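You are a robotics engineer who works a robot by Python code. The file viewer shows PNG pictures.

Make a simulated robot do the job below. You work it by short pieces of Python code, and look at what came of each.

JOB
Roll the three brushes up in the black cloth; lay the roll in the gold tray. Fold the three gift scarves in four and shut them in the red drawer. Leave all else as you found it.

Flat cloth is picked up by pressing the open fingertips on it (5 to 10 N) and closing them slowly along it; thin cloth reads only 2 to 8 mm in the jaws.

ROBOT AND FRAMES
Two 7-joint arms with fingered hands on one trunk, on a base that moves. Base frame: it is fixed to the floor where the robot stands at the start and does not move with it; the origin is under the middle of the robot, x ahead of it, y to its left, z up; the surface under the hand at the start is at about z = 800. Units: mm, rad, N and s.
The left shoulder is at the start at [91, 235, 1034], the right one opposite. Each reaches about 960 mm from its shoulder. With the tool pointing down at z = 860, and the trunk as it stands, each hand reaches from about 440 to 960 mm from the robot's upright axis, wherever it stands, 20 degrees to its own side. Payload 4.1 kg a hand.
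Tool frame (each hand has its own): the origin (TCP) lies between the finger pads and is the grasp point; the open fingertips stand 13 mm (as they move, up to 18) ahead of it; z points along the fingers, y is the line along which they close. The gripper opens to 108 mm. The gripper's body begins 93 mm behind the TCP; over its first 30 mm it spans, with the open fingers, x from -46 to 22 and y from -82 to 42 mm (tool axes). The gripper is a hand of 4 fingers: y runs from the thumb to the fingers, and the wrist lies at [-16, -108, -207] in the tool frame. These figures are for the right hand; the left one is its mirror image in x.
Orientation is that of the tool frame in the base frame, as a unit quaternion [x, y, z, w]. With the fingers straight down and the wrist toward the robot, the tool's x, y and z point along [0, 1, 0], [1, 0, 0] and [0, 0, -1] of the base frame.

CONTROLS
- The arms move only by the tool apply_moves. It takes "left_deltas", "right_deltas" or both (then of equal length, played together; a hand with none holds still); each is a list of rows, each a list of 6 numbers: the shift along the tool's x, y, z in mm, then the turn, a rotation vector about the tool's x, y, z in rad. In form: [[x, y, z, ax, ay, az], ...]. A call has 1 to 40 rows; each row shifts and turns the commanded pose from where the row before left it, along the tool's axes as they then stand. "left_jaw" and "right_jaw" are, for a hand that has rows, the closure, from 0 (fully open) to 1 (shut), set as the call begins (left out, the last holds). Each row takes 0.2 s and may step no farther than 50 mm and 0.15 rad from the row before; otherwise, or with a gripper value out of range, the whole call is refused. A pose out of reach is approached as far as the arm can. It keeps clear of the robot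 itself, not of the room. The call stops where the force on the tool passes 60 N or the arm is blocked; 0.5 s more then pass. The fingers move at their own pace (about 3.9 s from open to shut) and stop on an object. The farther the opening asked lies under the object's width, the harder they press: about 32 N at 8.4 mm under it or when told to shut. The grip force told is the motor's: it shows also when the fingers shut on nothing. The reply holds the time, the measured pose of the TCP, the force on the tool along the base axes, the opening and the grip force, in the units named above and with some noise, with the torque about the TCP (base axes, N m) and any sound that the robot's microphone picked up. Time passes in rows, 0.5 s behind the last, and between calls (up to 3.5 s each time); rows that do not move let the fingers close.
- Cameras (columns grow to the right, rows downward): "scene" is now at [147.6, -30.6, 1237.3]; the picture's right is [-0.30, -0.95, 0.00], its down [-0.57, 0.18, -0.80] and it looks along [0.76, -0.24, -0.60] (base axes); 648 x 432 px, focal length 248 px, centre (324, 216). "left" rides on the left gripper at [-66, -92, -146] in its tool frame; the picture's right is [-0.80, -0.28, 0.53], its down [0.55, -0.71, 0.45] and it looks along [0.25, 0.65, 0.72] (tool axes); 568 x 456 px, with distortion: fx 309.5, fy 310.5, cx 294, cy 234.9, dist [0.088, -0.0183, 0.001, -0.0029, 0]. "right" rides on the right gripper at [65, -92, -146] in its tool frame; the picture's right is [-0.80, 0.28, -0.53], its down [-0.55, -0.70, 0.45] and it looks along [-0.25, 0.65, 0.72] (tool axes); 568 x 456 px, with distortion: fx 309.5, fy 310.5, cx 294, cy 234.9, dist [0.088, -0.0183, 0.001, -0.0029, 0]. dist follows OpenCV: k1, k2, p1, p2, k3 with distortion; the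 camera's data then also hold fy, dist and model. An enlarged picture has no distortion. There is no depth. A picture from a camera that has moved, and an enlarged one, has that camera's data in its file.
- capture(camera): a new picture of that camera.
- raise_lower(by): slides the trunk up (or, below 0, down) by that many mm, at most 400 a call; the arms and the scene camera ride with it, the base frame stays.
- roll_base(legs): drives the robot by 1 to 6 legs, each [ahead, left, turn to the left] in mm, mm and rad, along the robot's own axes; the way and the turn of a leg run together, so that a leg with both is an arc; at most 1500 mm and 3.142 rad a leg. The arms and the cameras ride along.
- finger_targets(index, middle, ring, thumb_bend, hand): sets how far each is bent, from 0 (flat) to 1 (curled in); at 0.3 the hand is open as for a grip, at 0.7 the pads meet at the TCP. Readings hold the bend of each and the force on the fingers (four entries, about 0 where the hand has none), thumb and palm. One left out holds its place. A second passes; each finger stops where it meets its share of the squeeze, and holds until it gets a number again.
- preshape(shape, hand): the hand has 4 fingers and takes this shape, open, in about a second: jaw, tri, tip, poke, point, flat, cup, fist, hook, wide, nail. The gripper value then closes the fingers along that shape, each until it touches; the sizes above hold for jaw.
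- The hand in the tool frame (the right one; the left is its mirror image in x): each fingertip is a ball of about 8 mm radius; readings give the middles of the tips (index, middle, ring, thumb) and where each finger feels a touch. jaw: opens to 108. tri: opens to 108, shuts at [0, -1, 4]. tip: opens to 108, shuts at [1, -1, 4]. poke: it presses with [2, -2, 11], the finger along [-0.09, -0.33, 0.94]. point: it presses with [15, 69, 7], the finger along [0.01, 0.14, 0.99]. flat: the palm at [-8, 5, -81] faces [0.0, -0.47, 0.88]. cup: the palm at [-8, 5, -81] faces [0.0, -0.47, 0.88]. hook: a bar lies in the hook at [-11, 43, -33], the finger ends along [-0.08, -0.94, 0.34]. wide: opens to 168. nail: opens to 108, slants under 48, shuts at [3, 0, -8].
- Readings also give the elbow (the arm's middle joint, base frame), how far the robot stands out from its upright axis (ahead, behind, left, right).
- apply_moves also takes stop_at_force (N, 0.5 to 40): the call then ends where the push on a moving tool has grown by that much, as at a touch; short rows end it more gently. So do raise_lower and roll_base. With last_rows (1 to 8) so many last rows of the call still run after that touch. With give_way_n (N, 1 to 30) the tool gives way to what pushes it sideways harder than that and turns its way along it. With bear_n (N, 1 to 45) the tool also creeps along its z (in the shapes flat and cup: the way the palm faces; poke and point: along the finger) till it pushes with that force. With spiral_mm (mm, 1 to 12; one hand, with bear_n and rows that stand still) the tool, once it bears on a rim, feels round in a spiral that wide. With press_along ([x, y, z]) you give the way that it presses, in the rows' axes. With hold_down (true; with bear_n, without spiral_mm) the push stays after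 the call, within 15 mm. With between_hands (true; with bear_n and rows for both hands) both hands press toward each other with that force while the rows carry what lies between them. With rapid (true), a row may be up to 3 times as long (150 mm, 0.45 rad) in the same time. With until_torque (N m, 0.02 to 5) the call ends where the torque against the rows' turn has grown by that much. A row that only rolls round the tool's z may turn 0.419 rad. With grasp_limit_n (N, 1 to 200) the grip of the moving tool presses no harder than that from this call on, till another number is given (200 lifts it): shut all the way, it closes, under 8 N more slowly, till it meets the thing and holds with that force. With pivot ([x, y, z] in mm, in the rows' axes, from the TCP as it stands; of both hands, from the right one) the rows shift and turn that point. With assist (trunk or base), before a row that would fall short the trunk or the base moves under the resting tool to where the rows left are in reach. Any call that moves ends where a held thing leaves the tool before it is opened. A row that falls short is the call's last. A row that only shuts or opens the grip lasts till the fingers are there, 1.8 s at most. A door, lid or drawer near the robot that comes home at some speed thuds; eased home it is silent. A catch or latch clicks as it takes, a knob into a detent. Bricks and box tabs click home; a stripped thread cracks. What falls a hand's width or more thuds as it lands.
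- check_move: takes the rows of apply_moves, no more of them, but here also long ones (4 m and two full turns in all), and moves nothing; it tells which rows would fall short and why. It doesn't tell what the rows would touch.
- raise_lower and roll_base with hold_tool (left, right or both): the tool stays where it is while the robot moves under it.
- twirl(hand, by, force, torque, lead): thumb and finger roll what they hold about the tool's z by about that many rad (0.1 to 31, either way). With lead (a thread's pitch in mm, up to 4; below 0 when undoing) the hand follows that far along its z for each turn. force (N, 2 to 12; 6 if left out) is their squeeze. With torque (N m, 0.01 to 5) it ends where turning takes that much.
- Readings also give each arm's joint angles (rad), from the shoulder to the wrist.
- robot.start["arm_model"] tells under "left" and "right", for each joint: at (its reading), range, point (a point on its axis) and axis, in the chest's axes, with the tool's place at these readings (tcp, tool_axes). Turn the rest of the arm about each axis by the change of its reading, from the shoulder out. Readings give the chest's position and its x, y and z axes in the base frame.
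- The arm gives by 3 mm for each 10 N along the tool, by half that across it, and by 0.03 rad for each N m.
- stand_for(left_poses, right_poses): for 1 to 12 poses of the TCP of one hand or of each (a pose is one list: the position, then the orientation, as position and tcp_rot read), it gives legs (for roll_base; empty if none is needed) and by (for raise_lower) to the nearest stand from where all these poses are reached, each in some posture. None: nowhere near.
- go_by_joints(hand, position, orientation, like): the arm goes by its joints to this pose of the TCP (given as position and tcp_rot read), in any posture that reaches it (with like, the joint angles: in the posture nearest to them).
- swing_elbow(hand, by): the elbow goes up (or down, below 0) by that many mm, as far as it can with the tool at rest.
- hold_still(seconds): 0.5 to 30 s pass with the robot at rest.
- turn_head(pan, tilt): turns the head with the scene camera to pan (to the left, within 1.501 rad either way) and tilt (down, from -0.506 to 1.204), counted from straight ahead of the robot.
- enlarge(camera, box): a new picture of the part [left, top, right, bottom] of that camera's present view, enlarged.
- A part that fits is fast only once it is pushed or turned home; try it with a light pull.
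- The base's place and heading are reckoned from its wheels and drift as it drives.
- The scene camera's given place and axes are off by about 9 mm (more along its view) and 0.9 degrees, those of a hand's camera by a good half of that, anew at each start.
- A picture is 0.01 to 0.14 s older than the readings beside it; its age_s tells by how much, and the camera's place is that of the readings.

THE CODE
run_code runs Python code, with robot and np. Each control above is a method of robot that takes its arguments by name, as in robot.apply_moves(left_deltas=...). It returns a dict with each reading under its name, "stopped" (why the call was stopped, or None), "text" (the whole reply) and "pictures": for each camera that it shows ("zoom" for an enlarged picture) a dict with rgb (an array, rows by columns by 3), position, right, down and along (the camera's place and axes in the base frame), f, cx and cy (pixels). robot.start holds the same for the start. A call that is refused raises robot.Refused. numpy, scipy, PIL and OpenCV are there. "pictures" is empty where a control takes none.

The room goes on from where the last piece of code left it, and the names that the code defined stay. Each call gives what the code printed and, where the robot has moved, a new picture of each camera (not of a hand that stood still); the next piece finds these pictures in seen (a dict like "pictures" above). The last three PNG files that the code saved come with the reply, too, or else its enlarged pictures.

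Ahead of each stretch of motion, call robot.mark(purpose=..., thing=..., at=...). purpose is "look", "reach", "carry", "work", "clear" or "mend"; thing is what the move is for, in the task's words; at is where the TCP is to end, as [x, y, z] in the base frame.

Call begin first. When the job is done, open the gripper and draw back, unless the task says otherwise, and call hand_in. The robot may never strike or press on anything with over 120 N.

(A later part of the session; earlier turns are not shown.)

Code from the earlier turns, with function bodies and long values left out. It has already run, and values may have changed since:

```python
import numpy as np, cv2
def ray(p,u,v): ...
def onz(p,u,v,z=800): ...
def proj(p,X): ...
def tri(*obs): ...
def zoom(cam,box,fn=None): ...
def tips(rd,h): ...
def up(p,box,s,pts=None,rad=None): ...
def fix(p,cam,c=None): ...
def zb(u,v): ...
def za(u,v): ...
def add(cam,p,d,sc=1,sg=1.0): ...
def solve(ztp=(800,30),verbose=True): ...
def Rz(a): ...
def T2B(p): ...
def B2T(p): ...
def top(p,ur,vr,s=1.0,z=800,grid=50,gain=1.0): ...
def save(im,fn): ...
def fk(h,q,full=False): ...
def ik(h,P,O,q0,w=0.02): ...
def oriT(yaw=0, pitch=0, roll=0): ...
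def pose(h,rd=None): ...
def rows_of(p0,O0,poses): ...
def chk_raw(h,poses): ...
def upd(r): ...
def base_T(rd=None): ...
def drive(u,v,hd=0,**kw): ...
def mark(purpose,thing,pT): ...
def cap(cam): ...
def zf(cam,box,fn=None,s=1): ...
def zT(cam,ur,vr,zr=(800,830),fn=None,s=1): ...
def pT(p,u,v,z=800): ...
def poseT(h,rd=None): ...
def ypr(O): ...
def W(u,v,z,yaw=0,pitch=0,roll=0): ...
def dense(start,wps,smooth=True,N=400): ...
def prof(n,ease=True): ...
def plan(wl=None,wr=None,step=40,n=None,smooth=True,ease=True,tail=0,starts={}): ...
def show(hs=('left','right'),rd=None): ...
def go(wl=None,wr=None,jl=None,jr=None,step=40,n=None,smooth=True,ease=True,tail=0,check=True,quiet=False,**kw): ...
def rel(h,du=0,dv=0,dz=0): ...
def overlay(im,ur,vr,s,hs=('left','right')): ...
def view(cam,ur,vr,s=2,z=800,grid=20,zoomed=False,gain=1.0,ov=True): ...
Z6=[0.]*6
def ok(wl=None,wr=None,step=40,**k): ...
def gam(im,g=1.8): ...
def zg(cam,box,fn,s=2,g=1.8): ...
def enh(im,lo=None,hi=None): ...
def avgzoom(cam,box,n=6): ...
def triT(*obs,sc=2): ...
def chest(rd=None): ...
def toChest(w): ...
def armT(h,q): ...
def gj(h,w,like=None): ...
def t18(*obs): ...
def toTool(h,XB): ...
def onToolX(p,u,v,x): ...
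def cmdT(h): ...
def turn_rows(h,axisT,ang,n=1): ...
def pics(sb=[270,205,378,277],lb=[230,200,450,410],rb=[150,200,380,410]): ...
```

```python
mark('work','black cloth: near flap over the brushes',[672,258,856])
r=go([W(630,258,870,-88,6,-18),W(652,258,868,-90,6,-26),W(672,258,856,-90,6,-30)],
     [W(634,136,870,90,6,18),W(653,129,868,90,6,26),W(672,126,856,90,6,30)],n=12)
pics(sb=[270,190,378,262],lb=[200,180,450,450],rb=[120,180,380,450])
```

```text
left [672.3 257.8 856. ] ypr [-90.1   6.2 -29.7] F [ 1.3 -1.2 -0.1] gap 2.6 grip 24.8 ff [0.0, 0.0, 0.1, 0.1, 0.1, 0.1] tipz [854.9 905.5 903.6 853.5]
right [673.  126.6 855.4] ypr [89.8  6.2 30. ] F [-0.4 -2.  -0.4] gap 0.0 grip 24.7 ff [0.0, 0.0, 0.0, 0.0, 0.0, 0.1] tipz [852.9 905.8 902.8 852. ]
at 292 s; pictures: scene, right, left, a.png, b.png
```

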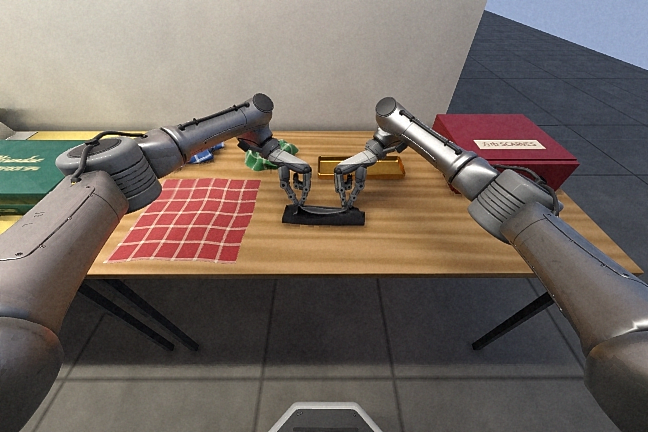

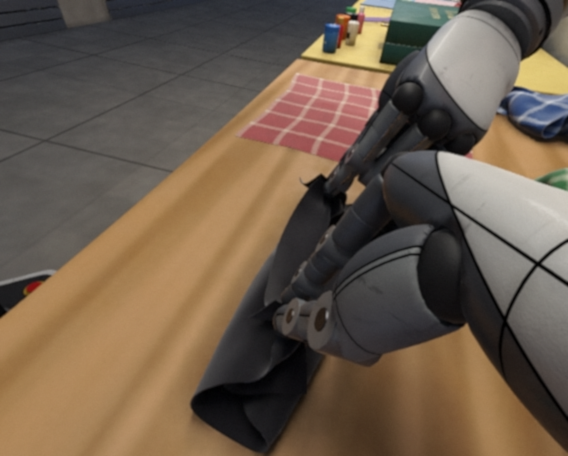

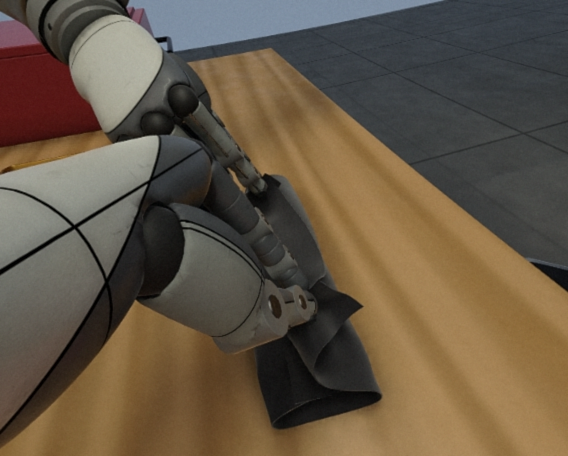

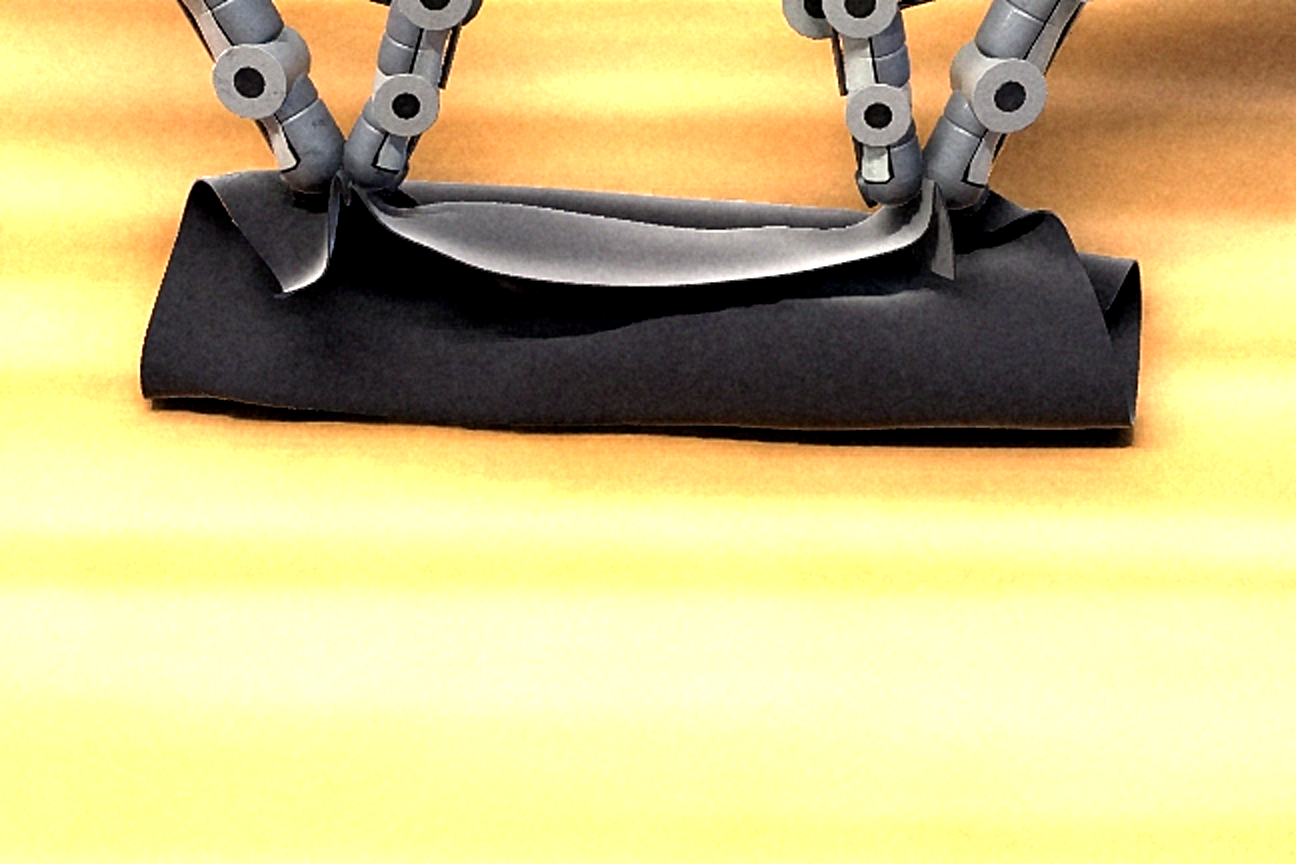

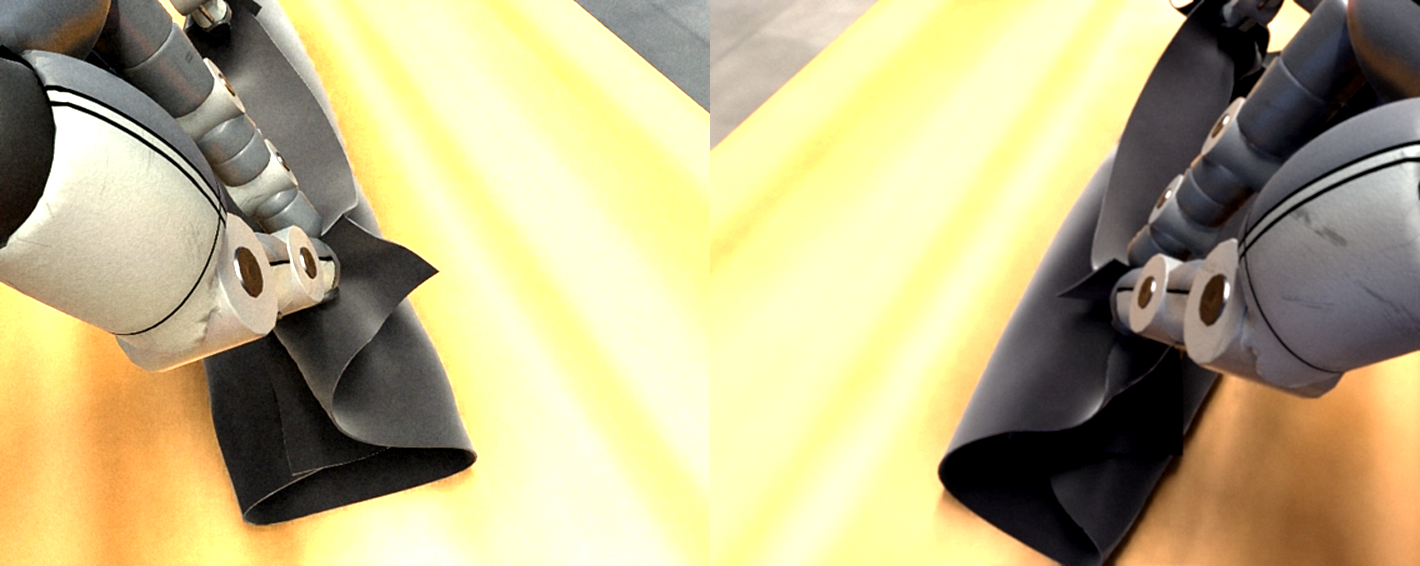

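```python
save(view('scene',(580,760),(40,340),s=4,zoomed=True,gain=1.8),'c.png')
mark('work','black cloth: near flap down the far side',[706,258,832])
r=go([W(692,258,848,-90,6,-30),W(707,258,832,-90,6,-30)],
     [W(692,124,848,90,6,30),W(707,123,832,90,6,30)],n=8)
pics(sb=[270,185,378,257],lb=[180,180,430,450],rb=[140,180,400,450])
```

```text
left [710.7 258.6 831. ] ypr [-90.    5.9 -30.3] F [ 1.1 -1.3 -1.2] gap 2.6 grip 25.1 ff [0.0, 0.1, 0.0, 0.1, 0.0, 0.1] tipz [829.9 880.2 878.2 828.5]
right [709.9 122.4 832. ] ypr [90.4  5.8 30. ] F [-1.7 -1.7  0.6] gap 0.0 grip 24.8 ff [0.0, 0.0, 0.0, 0.0, 0.1, 0.0] tipz [829.5 882.4 879.4 828.6]
at 295 s; pictures: scene, right, left, c.png, a.png, b.png
```

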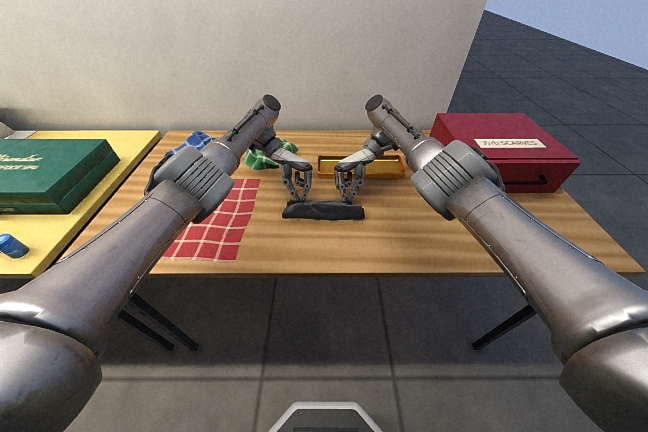

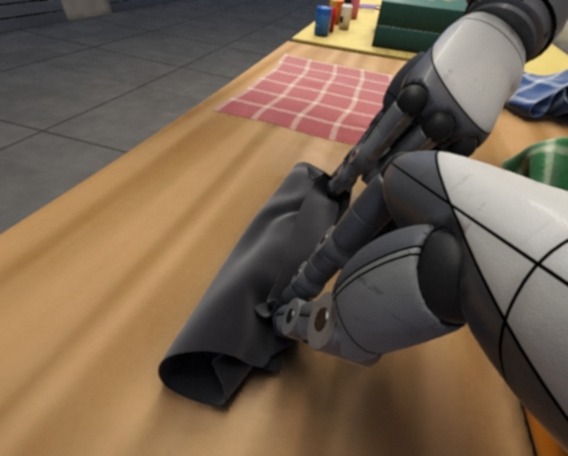

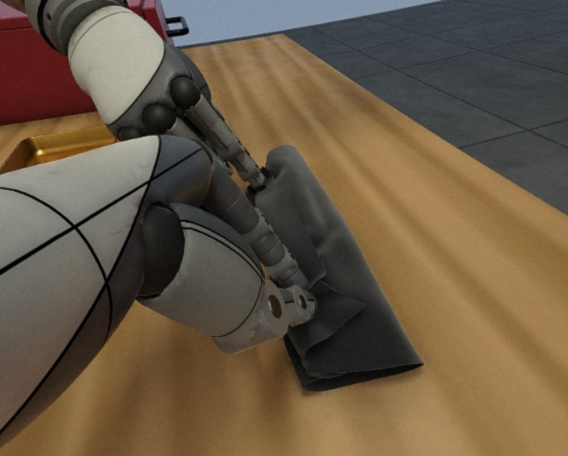

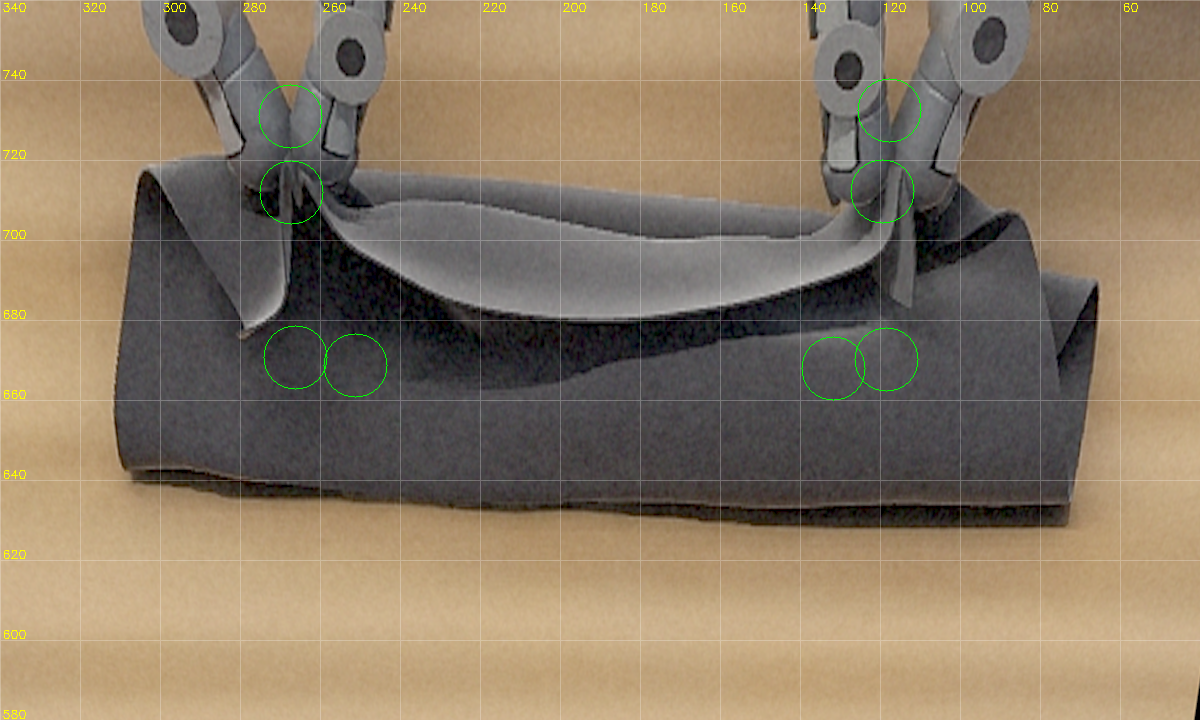

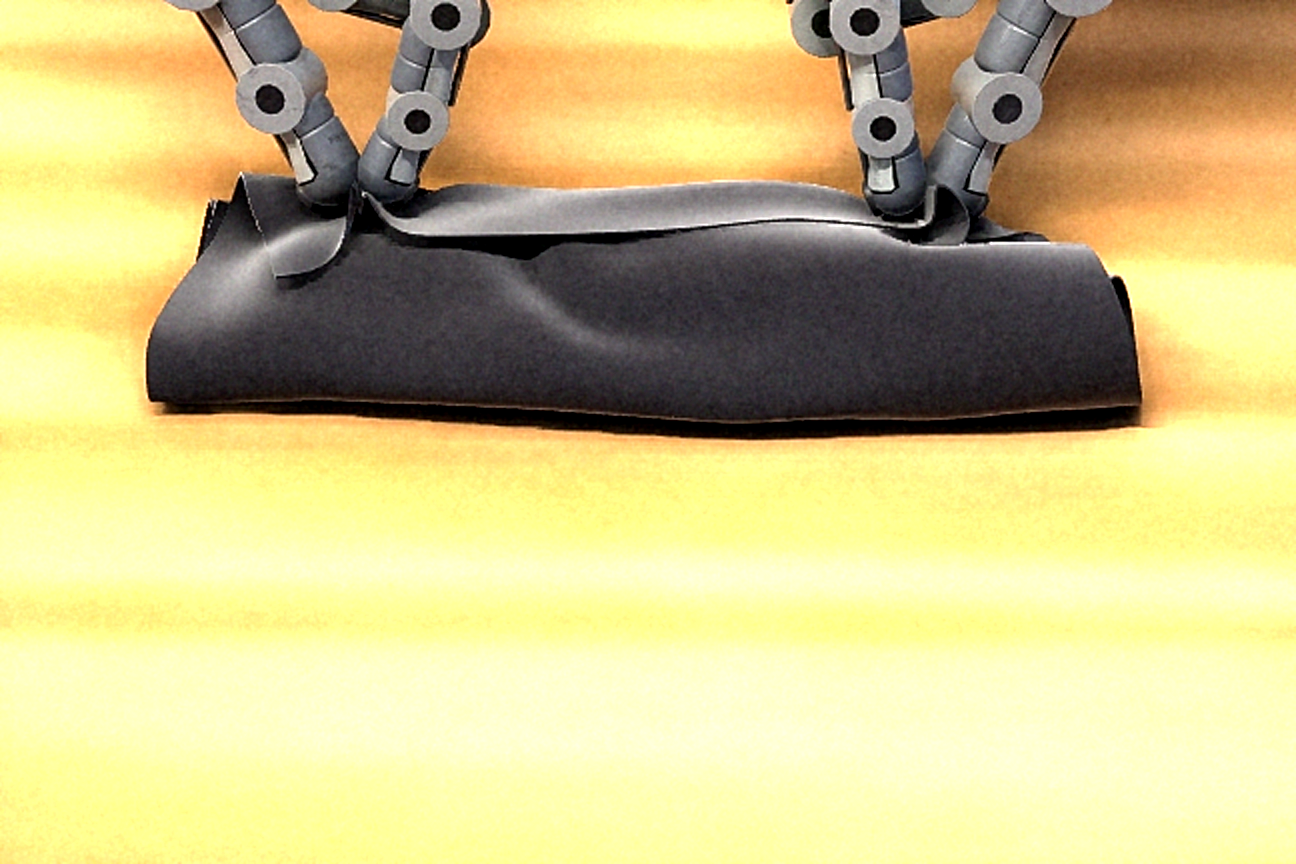

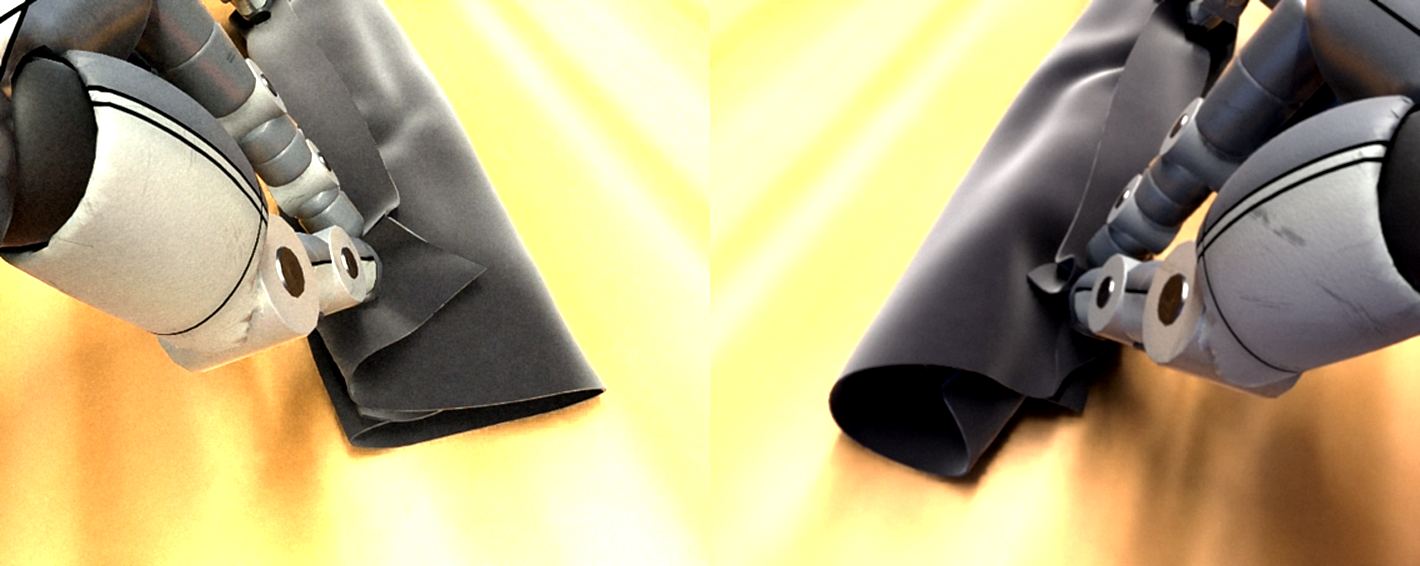

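```python
ims=[view(c,(600,760),(40,340),s=3,z=805,zoomed=True,gain=2.0) for c in ('left','right')]
save(np.vstack(ims),'a.png')
save(view('scene',(600,760),(40,340),s=4,z=810,zoomed=True,gain=1.8),'c.png')
save(np.hstack([enh(zf('left',[260,300,440,420])['rgb'],8,80),enh(zf('right',[150,310,330,430])['rgb'],8,90)]),'b.png')
```

```text
at 301 s; pictures: a.png, c.png, b.png
```

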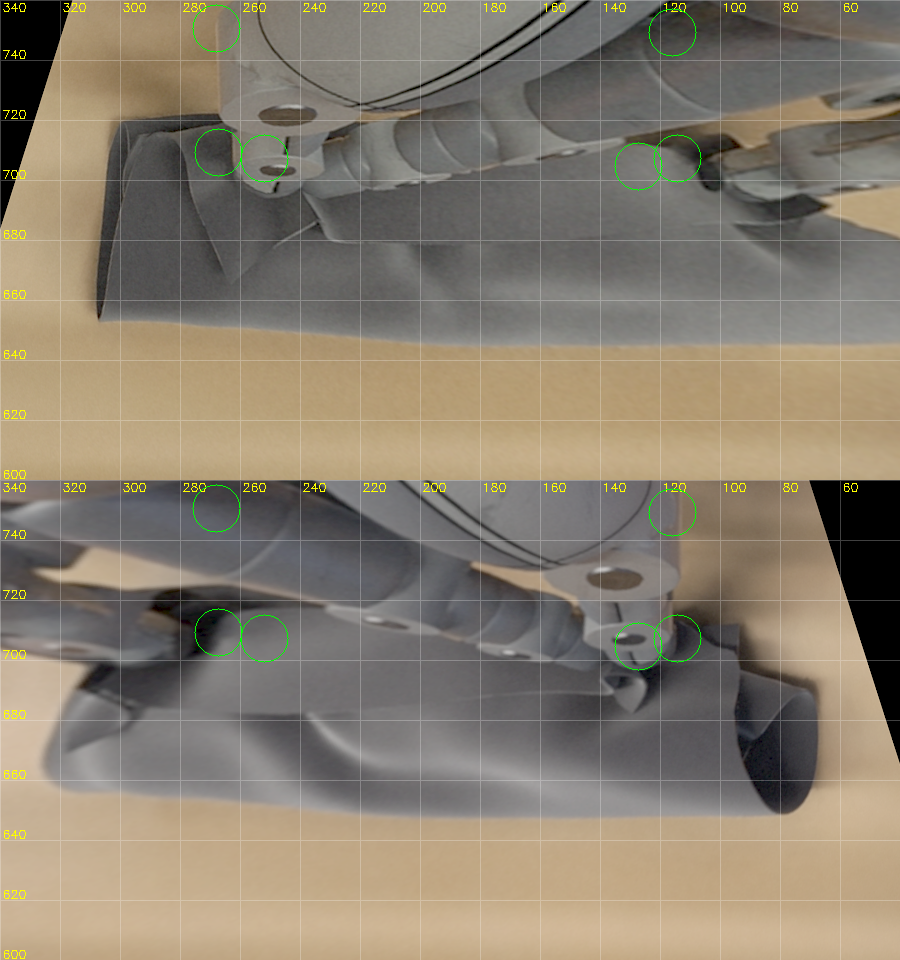

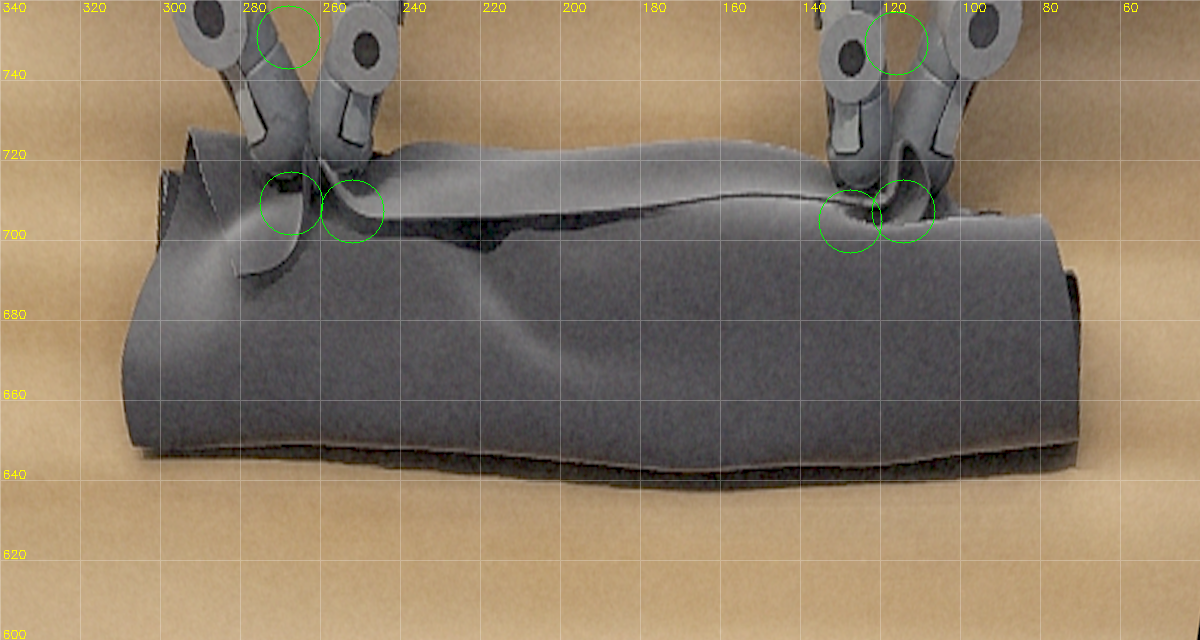

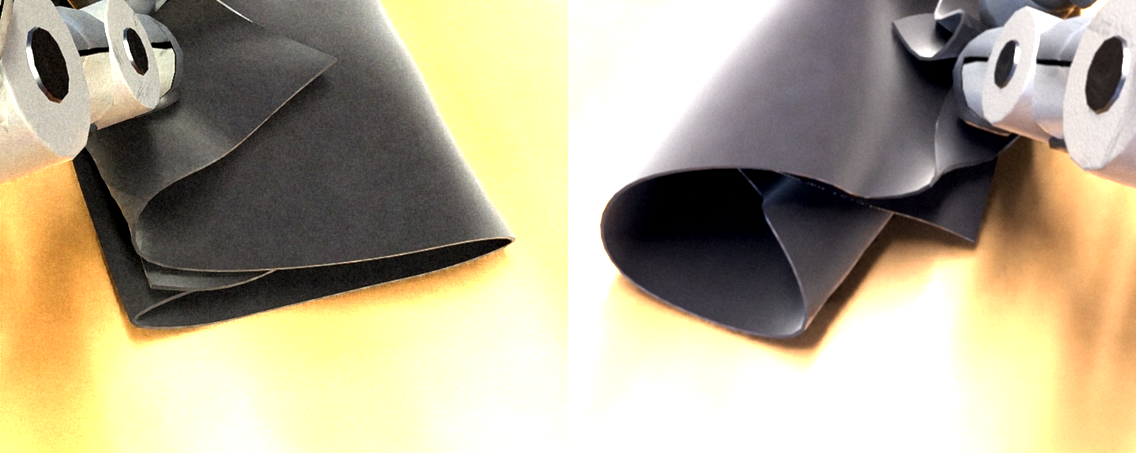

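```python
mark('mend','black cloth: open the outer flap again',[556,257,822])
wl=[W(703,258,853,-90,6,-27),W(678,258,880,-90,5,-20),W(638,258,892,-90,4,-12),W(598,257,876,-90,3,-5),W(568,257,846,-90,1,0),W(556,257,824,-90,.5,0)]
wr=[W(703,124,853,90,6,27),W(678,124,880,90,5,20),W(638,124,892,90,4,12),W(598,124,876,90,3,5),W(568,124,846,90,1,0),W(556,124,825,90,.5,0)]
r=go(wl,wr,n=20)
pics(sb=[270,195,378,267],lb=None,rb=None)
save(view('scene',(500,760),(40,340),s=3.5,z=805,zoomed=True,gain=1.8),'c.png')
```

```text
left [551.2 256.4 824.3] ypr [-90.    0.7  -0. ] F [ 0.3  0.4 -0.3] gap 2.6 grip 25.2 ff [0.0, 0.0, 0.0, 0.0, 0.1, 0.0] tipz [821.1 887.4 895.3 822.2]
right [552.5 124.9 825.7] ypr [89.8  0.7 -0. ] F [-2.1 -1.7  0.3] gap 0.0 grip 24.8 ff [0.0, 0.1, 0.1, 0.0, 0.0, 0.0] tipz [820.6 889.3 897.  822. ]
at 307 s; pictures: scene, right, left, a.png, c.png
```

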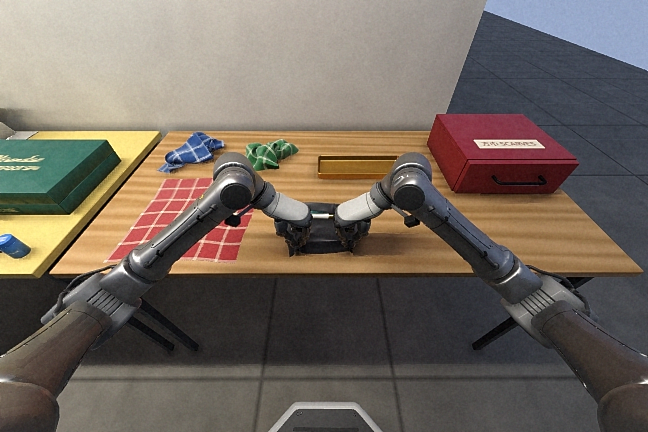

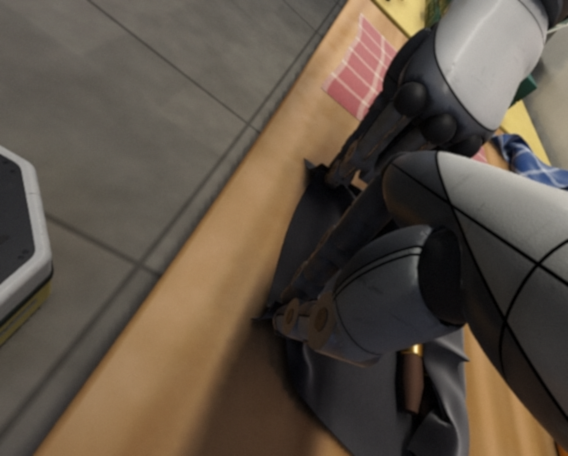

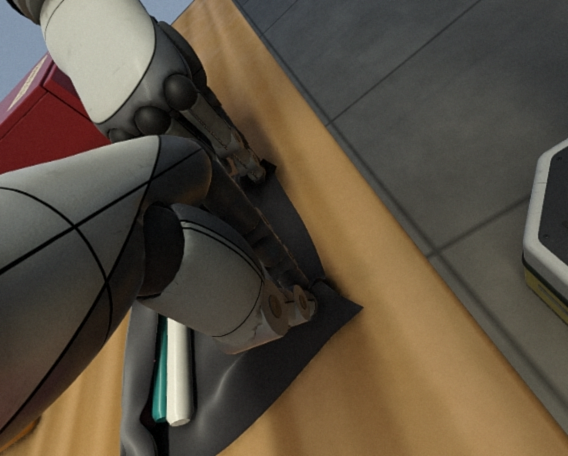

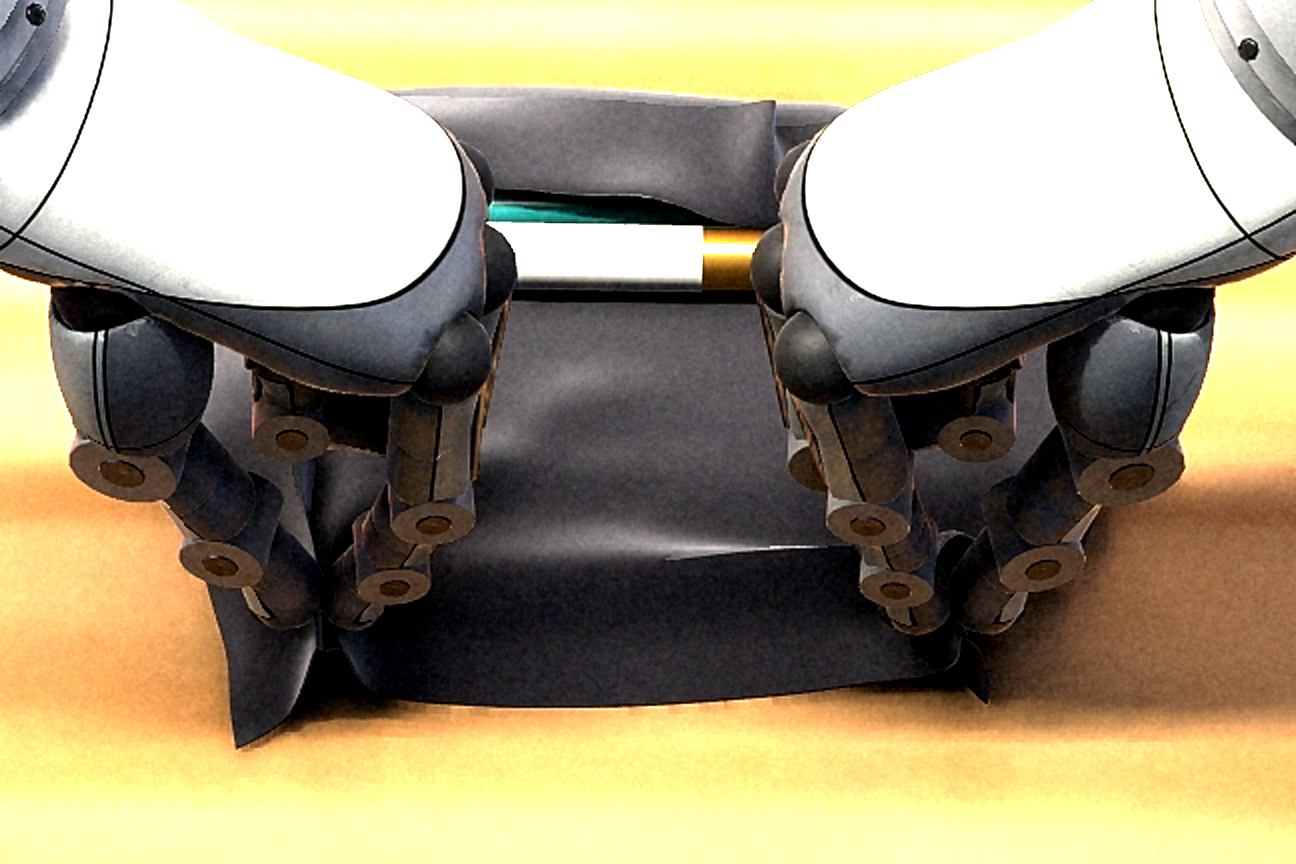

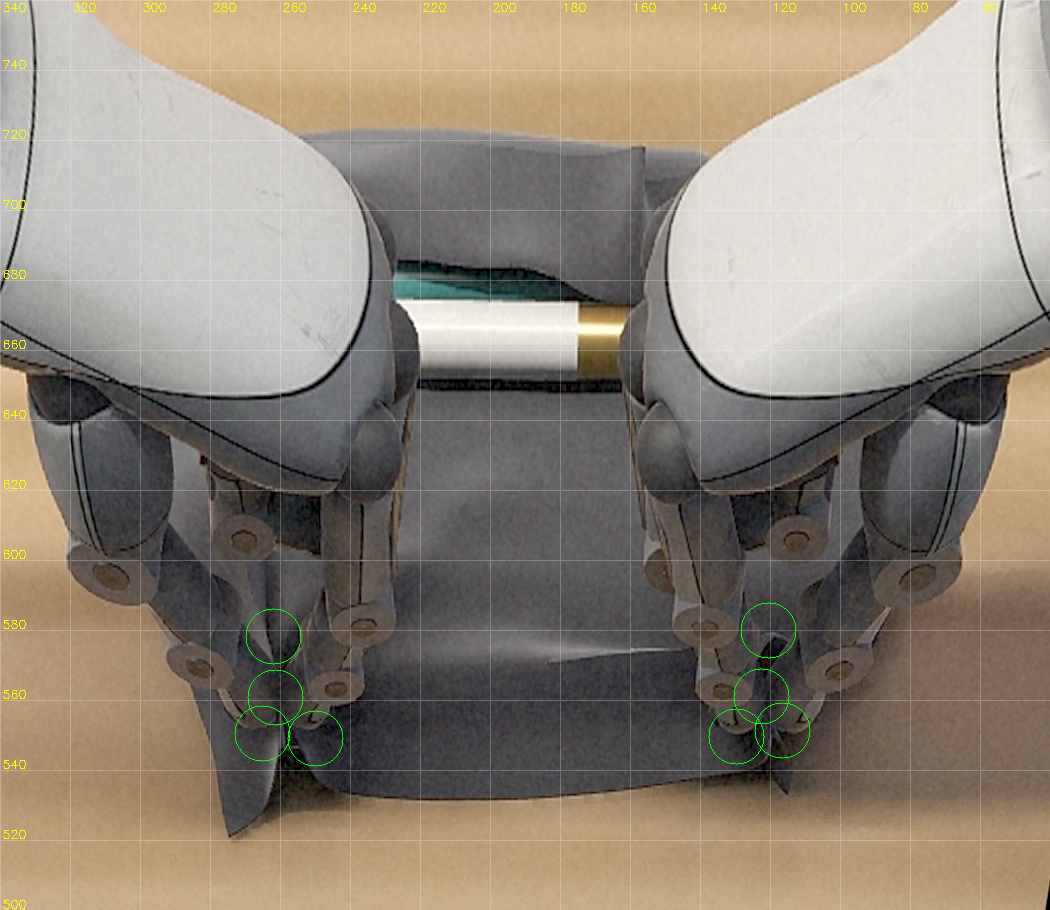

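```python
mark('mend','black cloth: lay the outer flap flat',[541,257,813])
r=go([W(541,257,813,-90,.5,0)],[W(541,124,814.5,90,.5,0)],n=4,tail=1)
r=go([W(541,273,812.5,-90,.5,0)],[W(541,108,814,90,.5,0)],jl=.68,jr=.68,n=7,tail=1,ease=False)
mark('clear','black cloth',[600,330,900])
r=go([W(541,274,835,-90,2,0),W(575,310,890,-75,8,0)],[W(541,107,835,90,2,0),W(575,70,890,75,8,0)],n=7)
pics(sb=[270,195,378,267],lb=None,rb=None)
save(view('scene',(500,760),(40,340),s=3.5,z=805,zoomed=True,gain=1.8),'c.png')
```

```text
left [541.3 256.9 814.1] ypr [-90.    0.2   0.1] F [ 1.6 -1.4  1.3] gap 2.6 grip 24.9 ff [0.1, 0.0, 0.0, 0.1, 0.1, 0.0] tipz [810.8 877.3 885.3 812.1]
right [540.9 124.2 814.9] ypr [89.9  0.7 -0. ] F [-1.1 -1.3  1.1] gap 0.0 grip 25.0 ff [0.0, 0.0, 0.0, 0.0, 0.1, 0.1] tipz [809.8 878.5 886.2 811.2]
left [540.9 273.4 812.2] ypr [-90.    0.7  -0. ] F [ 0.3 -0.4  1.9] gap 25.3 grip 1.7 ff [0.0, 0.0, 0.1, 0.0, 0.0, 0.0] tipz [808.4 869.9 879.7 810.6]
right [540.4 107.8 814.1] ypr [89.8  0.3  0.1] F [-0.4 -0.7  2.5] gap 36.3 grip 0.0 ff [0.2, 0.0, 0.0, 0.1, 0.1, 0.0] tipz [810.2 865.  874.6 810.7]
left [575.1 309.8 889.4] ypr [-74.8   7.9  -0.4] F [-0.4  0.1 -1.7] gap 36.1 grip 0.0 ff [0.1, 0.0, 0.1, 0.1, 0.0, 0.0] tipz [889.1 939.3 947.1 883.1]
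right [576.1  69.9 889.4] ypr [75.5  7.8 -0.2] F [-1.2 -1.9  1.2] gap 35.2 grip 0.1 ff [0.1, 0.0, 0.0, 0.0, 0.1, 0.0] tipz [889.2 938.8 948.6 882.7]
at 312 s; pictures: scene, right, left, a.png, c.png
```

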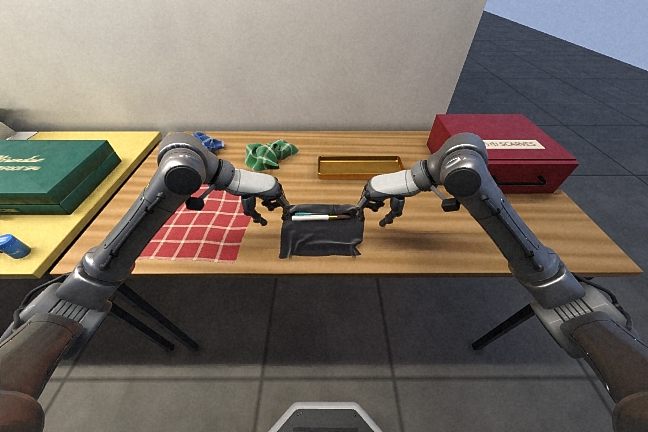

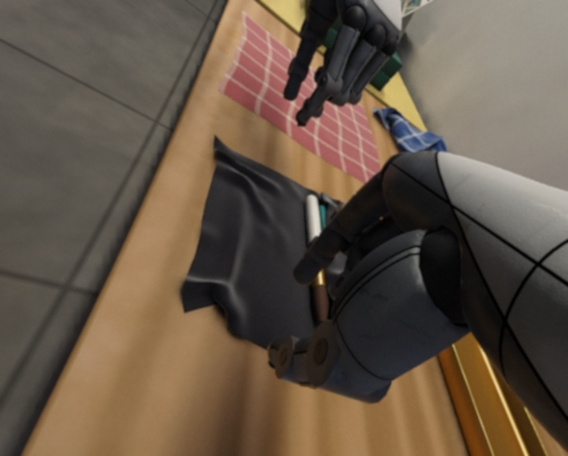

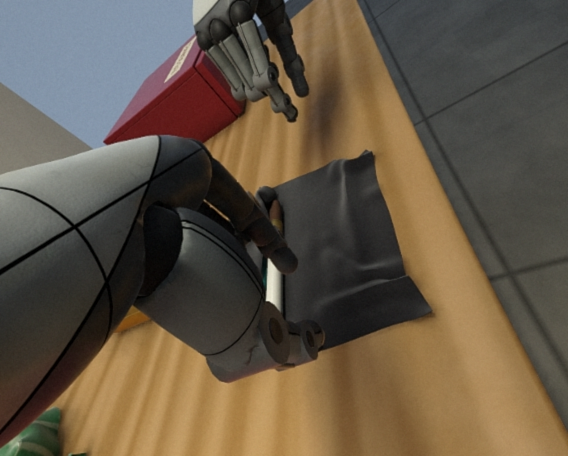

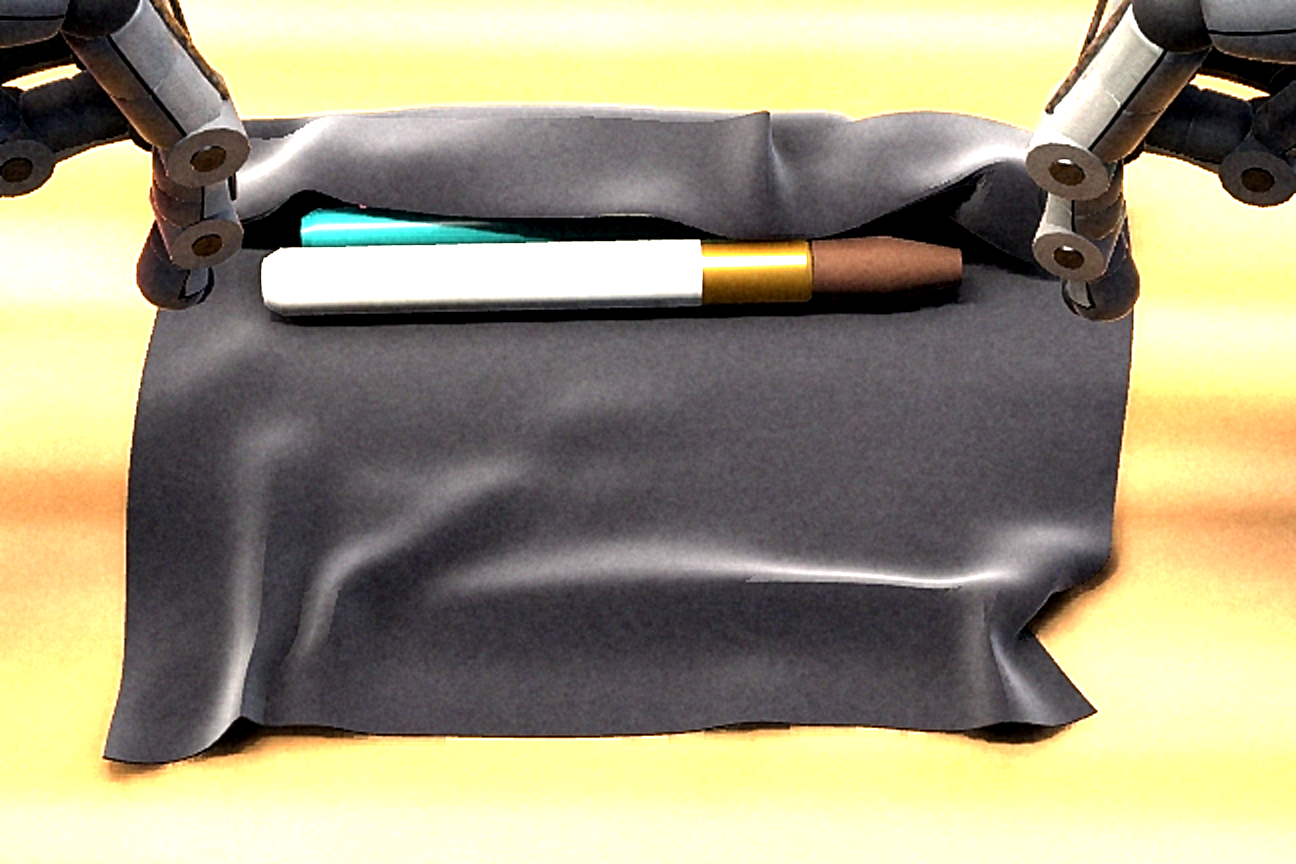

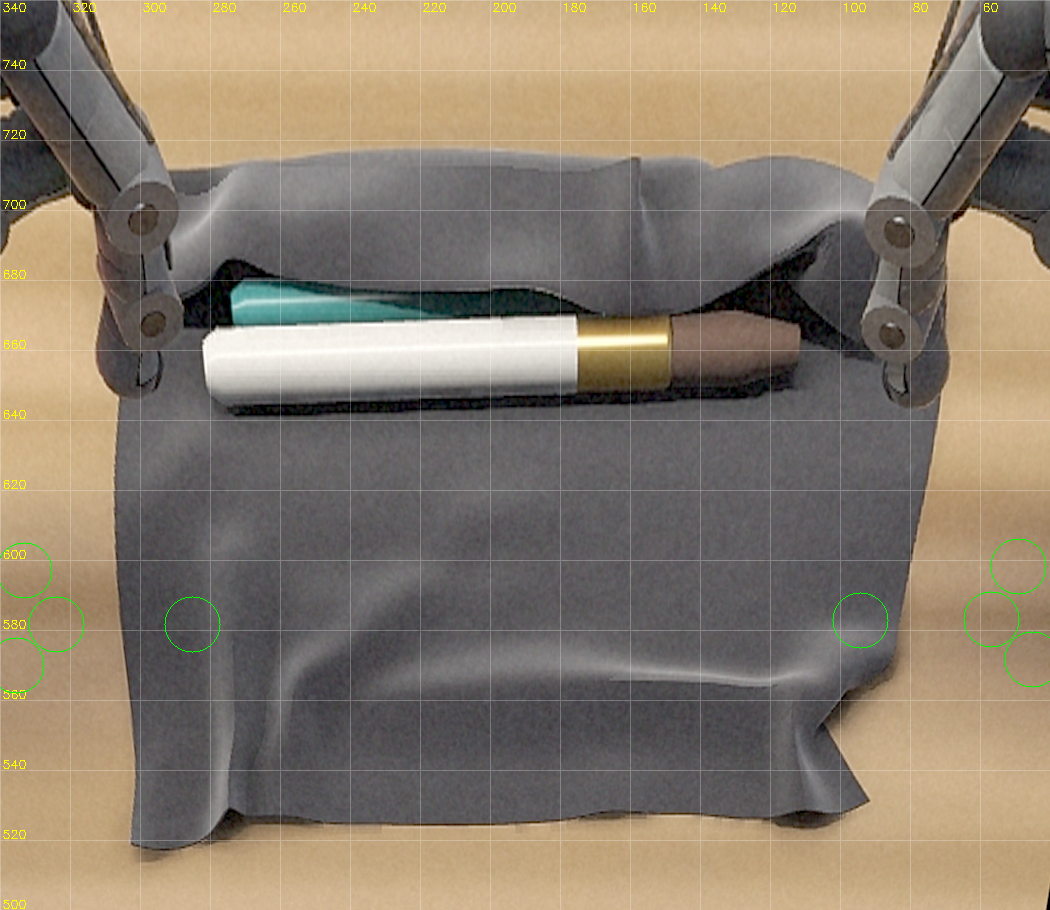

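```python
mark('mend','black cloth: straighten the inner flap',[738,252,845])
wl=[W(660,285,890,-85,6,-12),W(725,258,872,-90,3,-22),W(740,253,845,-90,1,-25)]
wr=[W(660,100,890,85,6,12),W(725,132,872,90,3,22),W(740,137,845,90,1,25)]
print(ok(wl,wr))
r=go(wl,wr,jl=.76,jr=.76,n=12)
pics(sb=[270,185,378,257],lb=[230,150,520,450],rb=[50,150,340,450])
save(view('scene',(620,760),(40,340),s=4,z=820,zoomed=True,gain=1.8),'c.png')
```

```text
(False, 'left hand would fall short: row 7, 8 (row 7: the arm is stretched; short by 5.0 mm and 0.017 rad; the last pose is in reach with the trunk moved by -100.0 mm; with assist the robot looks for a place f')
left hand would fall short: row 11, 12 (row 11: the arm is stretched; short by 9.0 mm and 0.017 rad; the last pose is in reach with the trunk moved by -100.0 mm; with assist the robot looks for a place from which the rows are in reach)
right hand would fall short: row 11, 12 (row 11: the arm is stretched; short by 12.0 mm and 0.017 rad; no clear posture reaches the last pose from here; it does with the base 100.0 mm ahead and 0.0 to the left; it does with the tool turned by [0.209, -0.454, -0.157] rad about the base axes; with assist the robot looks for a place from which the rows are in reach)
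left fingertips at the last pose, as now bent (base frame): [[773.0, 6.0, 843.0], [811.0, 26.0, 889.0], [832.0, 24.0, 889.0], [790.0, 54.0, 842.0]]
right fingertips at the last pose, as now bent (base frame): [[754.0, -57.0, 842.0], [776.0, -95.0, 887.0], [794.0, -104.0, 888.0], [741.0, -107.0, 841.0]]
Traceback (most recent call last):
  File "code95", line 5, in <module>
    r=go(wl,wr,jl=.76,jr=.76,n=12)
  File "code12", line 44, in go
    if 'short' in c['text'] and 'assist' not in kw: print(c['text']);raise RuntimeError('would fall short')
                                                                     ^^^^^^^^^^^^^^^^^^^^^^^^^^^^^^^^^^^^^^
RuntimeError: would fall short
at 312 s; pictures: scene
```

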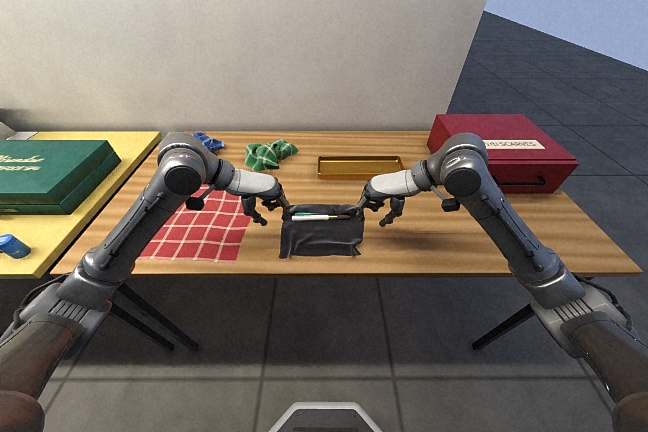

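```python
wl=[W(660,285,890,-85,6,-10),W(718,258,872,-90,3,-17),W(730,253,845,-90,1,-20)]
wr=[W(660,100,890,85,6,10),W(718,132,872,90,3,17),W(730,137,845,90,1,20)]
print(ok(wl,wr))
r=go(wl,wr,jl=.76,jr=.76,n=12)
pics(sb=[270,185,378,257],lb=[230,150,520,450],rb=[50,150,340,450])
save(view('scene',(620,760),(40,340),s=4,z=820,zoomed=True,gain=1.8),'c.png')
```

```text
(True, 'every row is in reach')
left [731.1 252.8 846.2] ypr [-90.2   0.9 -19.7] F [ 0.8 -0.8 -1.2] gap 26.6 grip 0.1 ff [0.1, 0.0, 0.0, 0.1, 0.0, 0.0] tipz [841.4 891.  893.2 842.4]
right [730.1 137.  845. ] ypr [89.9  1.3 20.1] F [-2.5 -2.5  1.6] gap 27.1 grip 0.0 ff [0.0, 0.0, 0.0, 0.0, 0.1, 0.1] tipz [841.3 889.7 891.9 840.6]
at 316 s; pictures: scene, right, left, a.png, b.png, c.png
```

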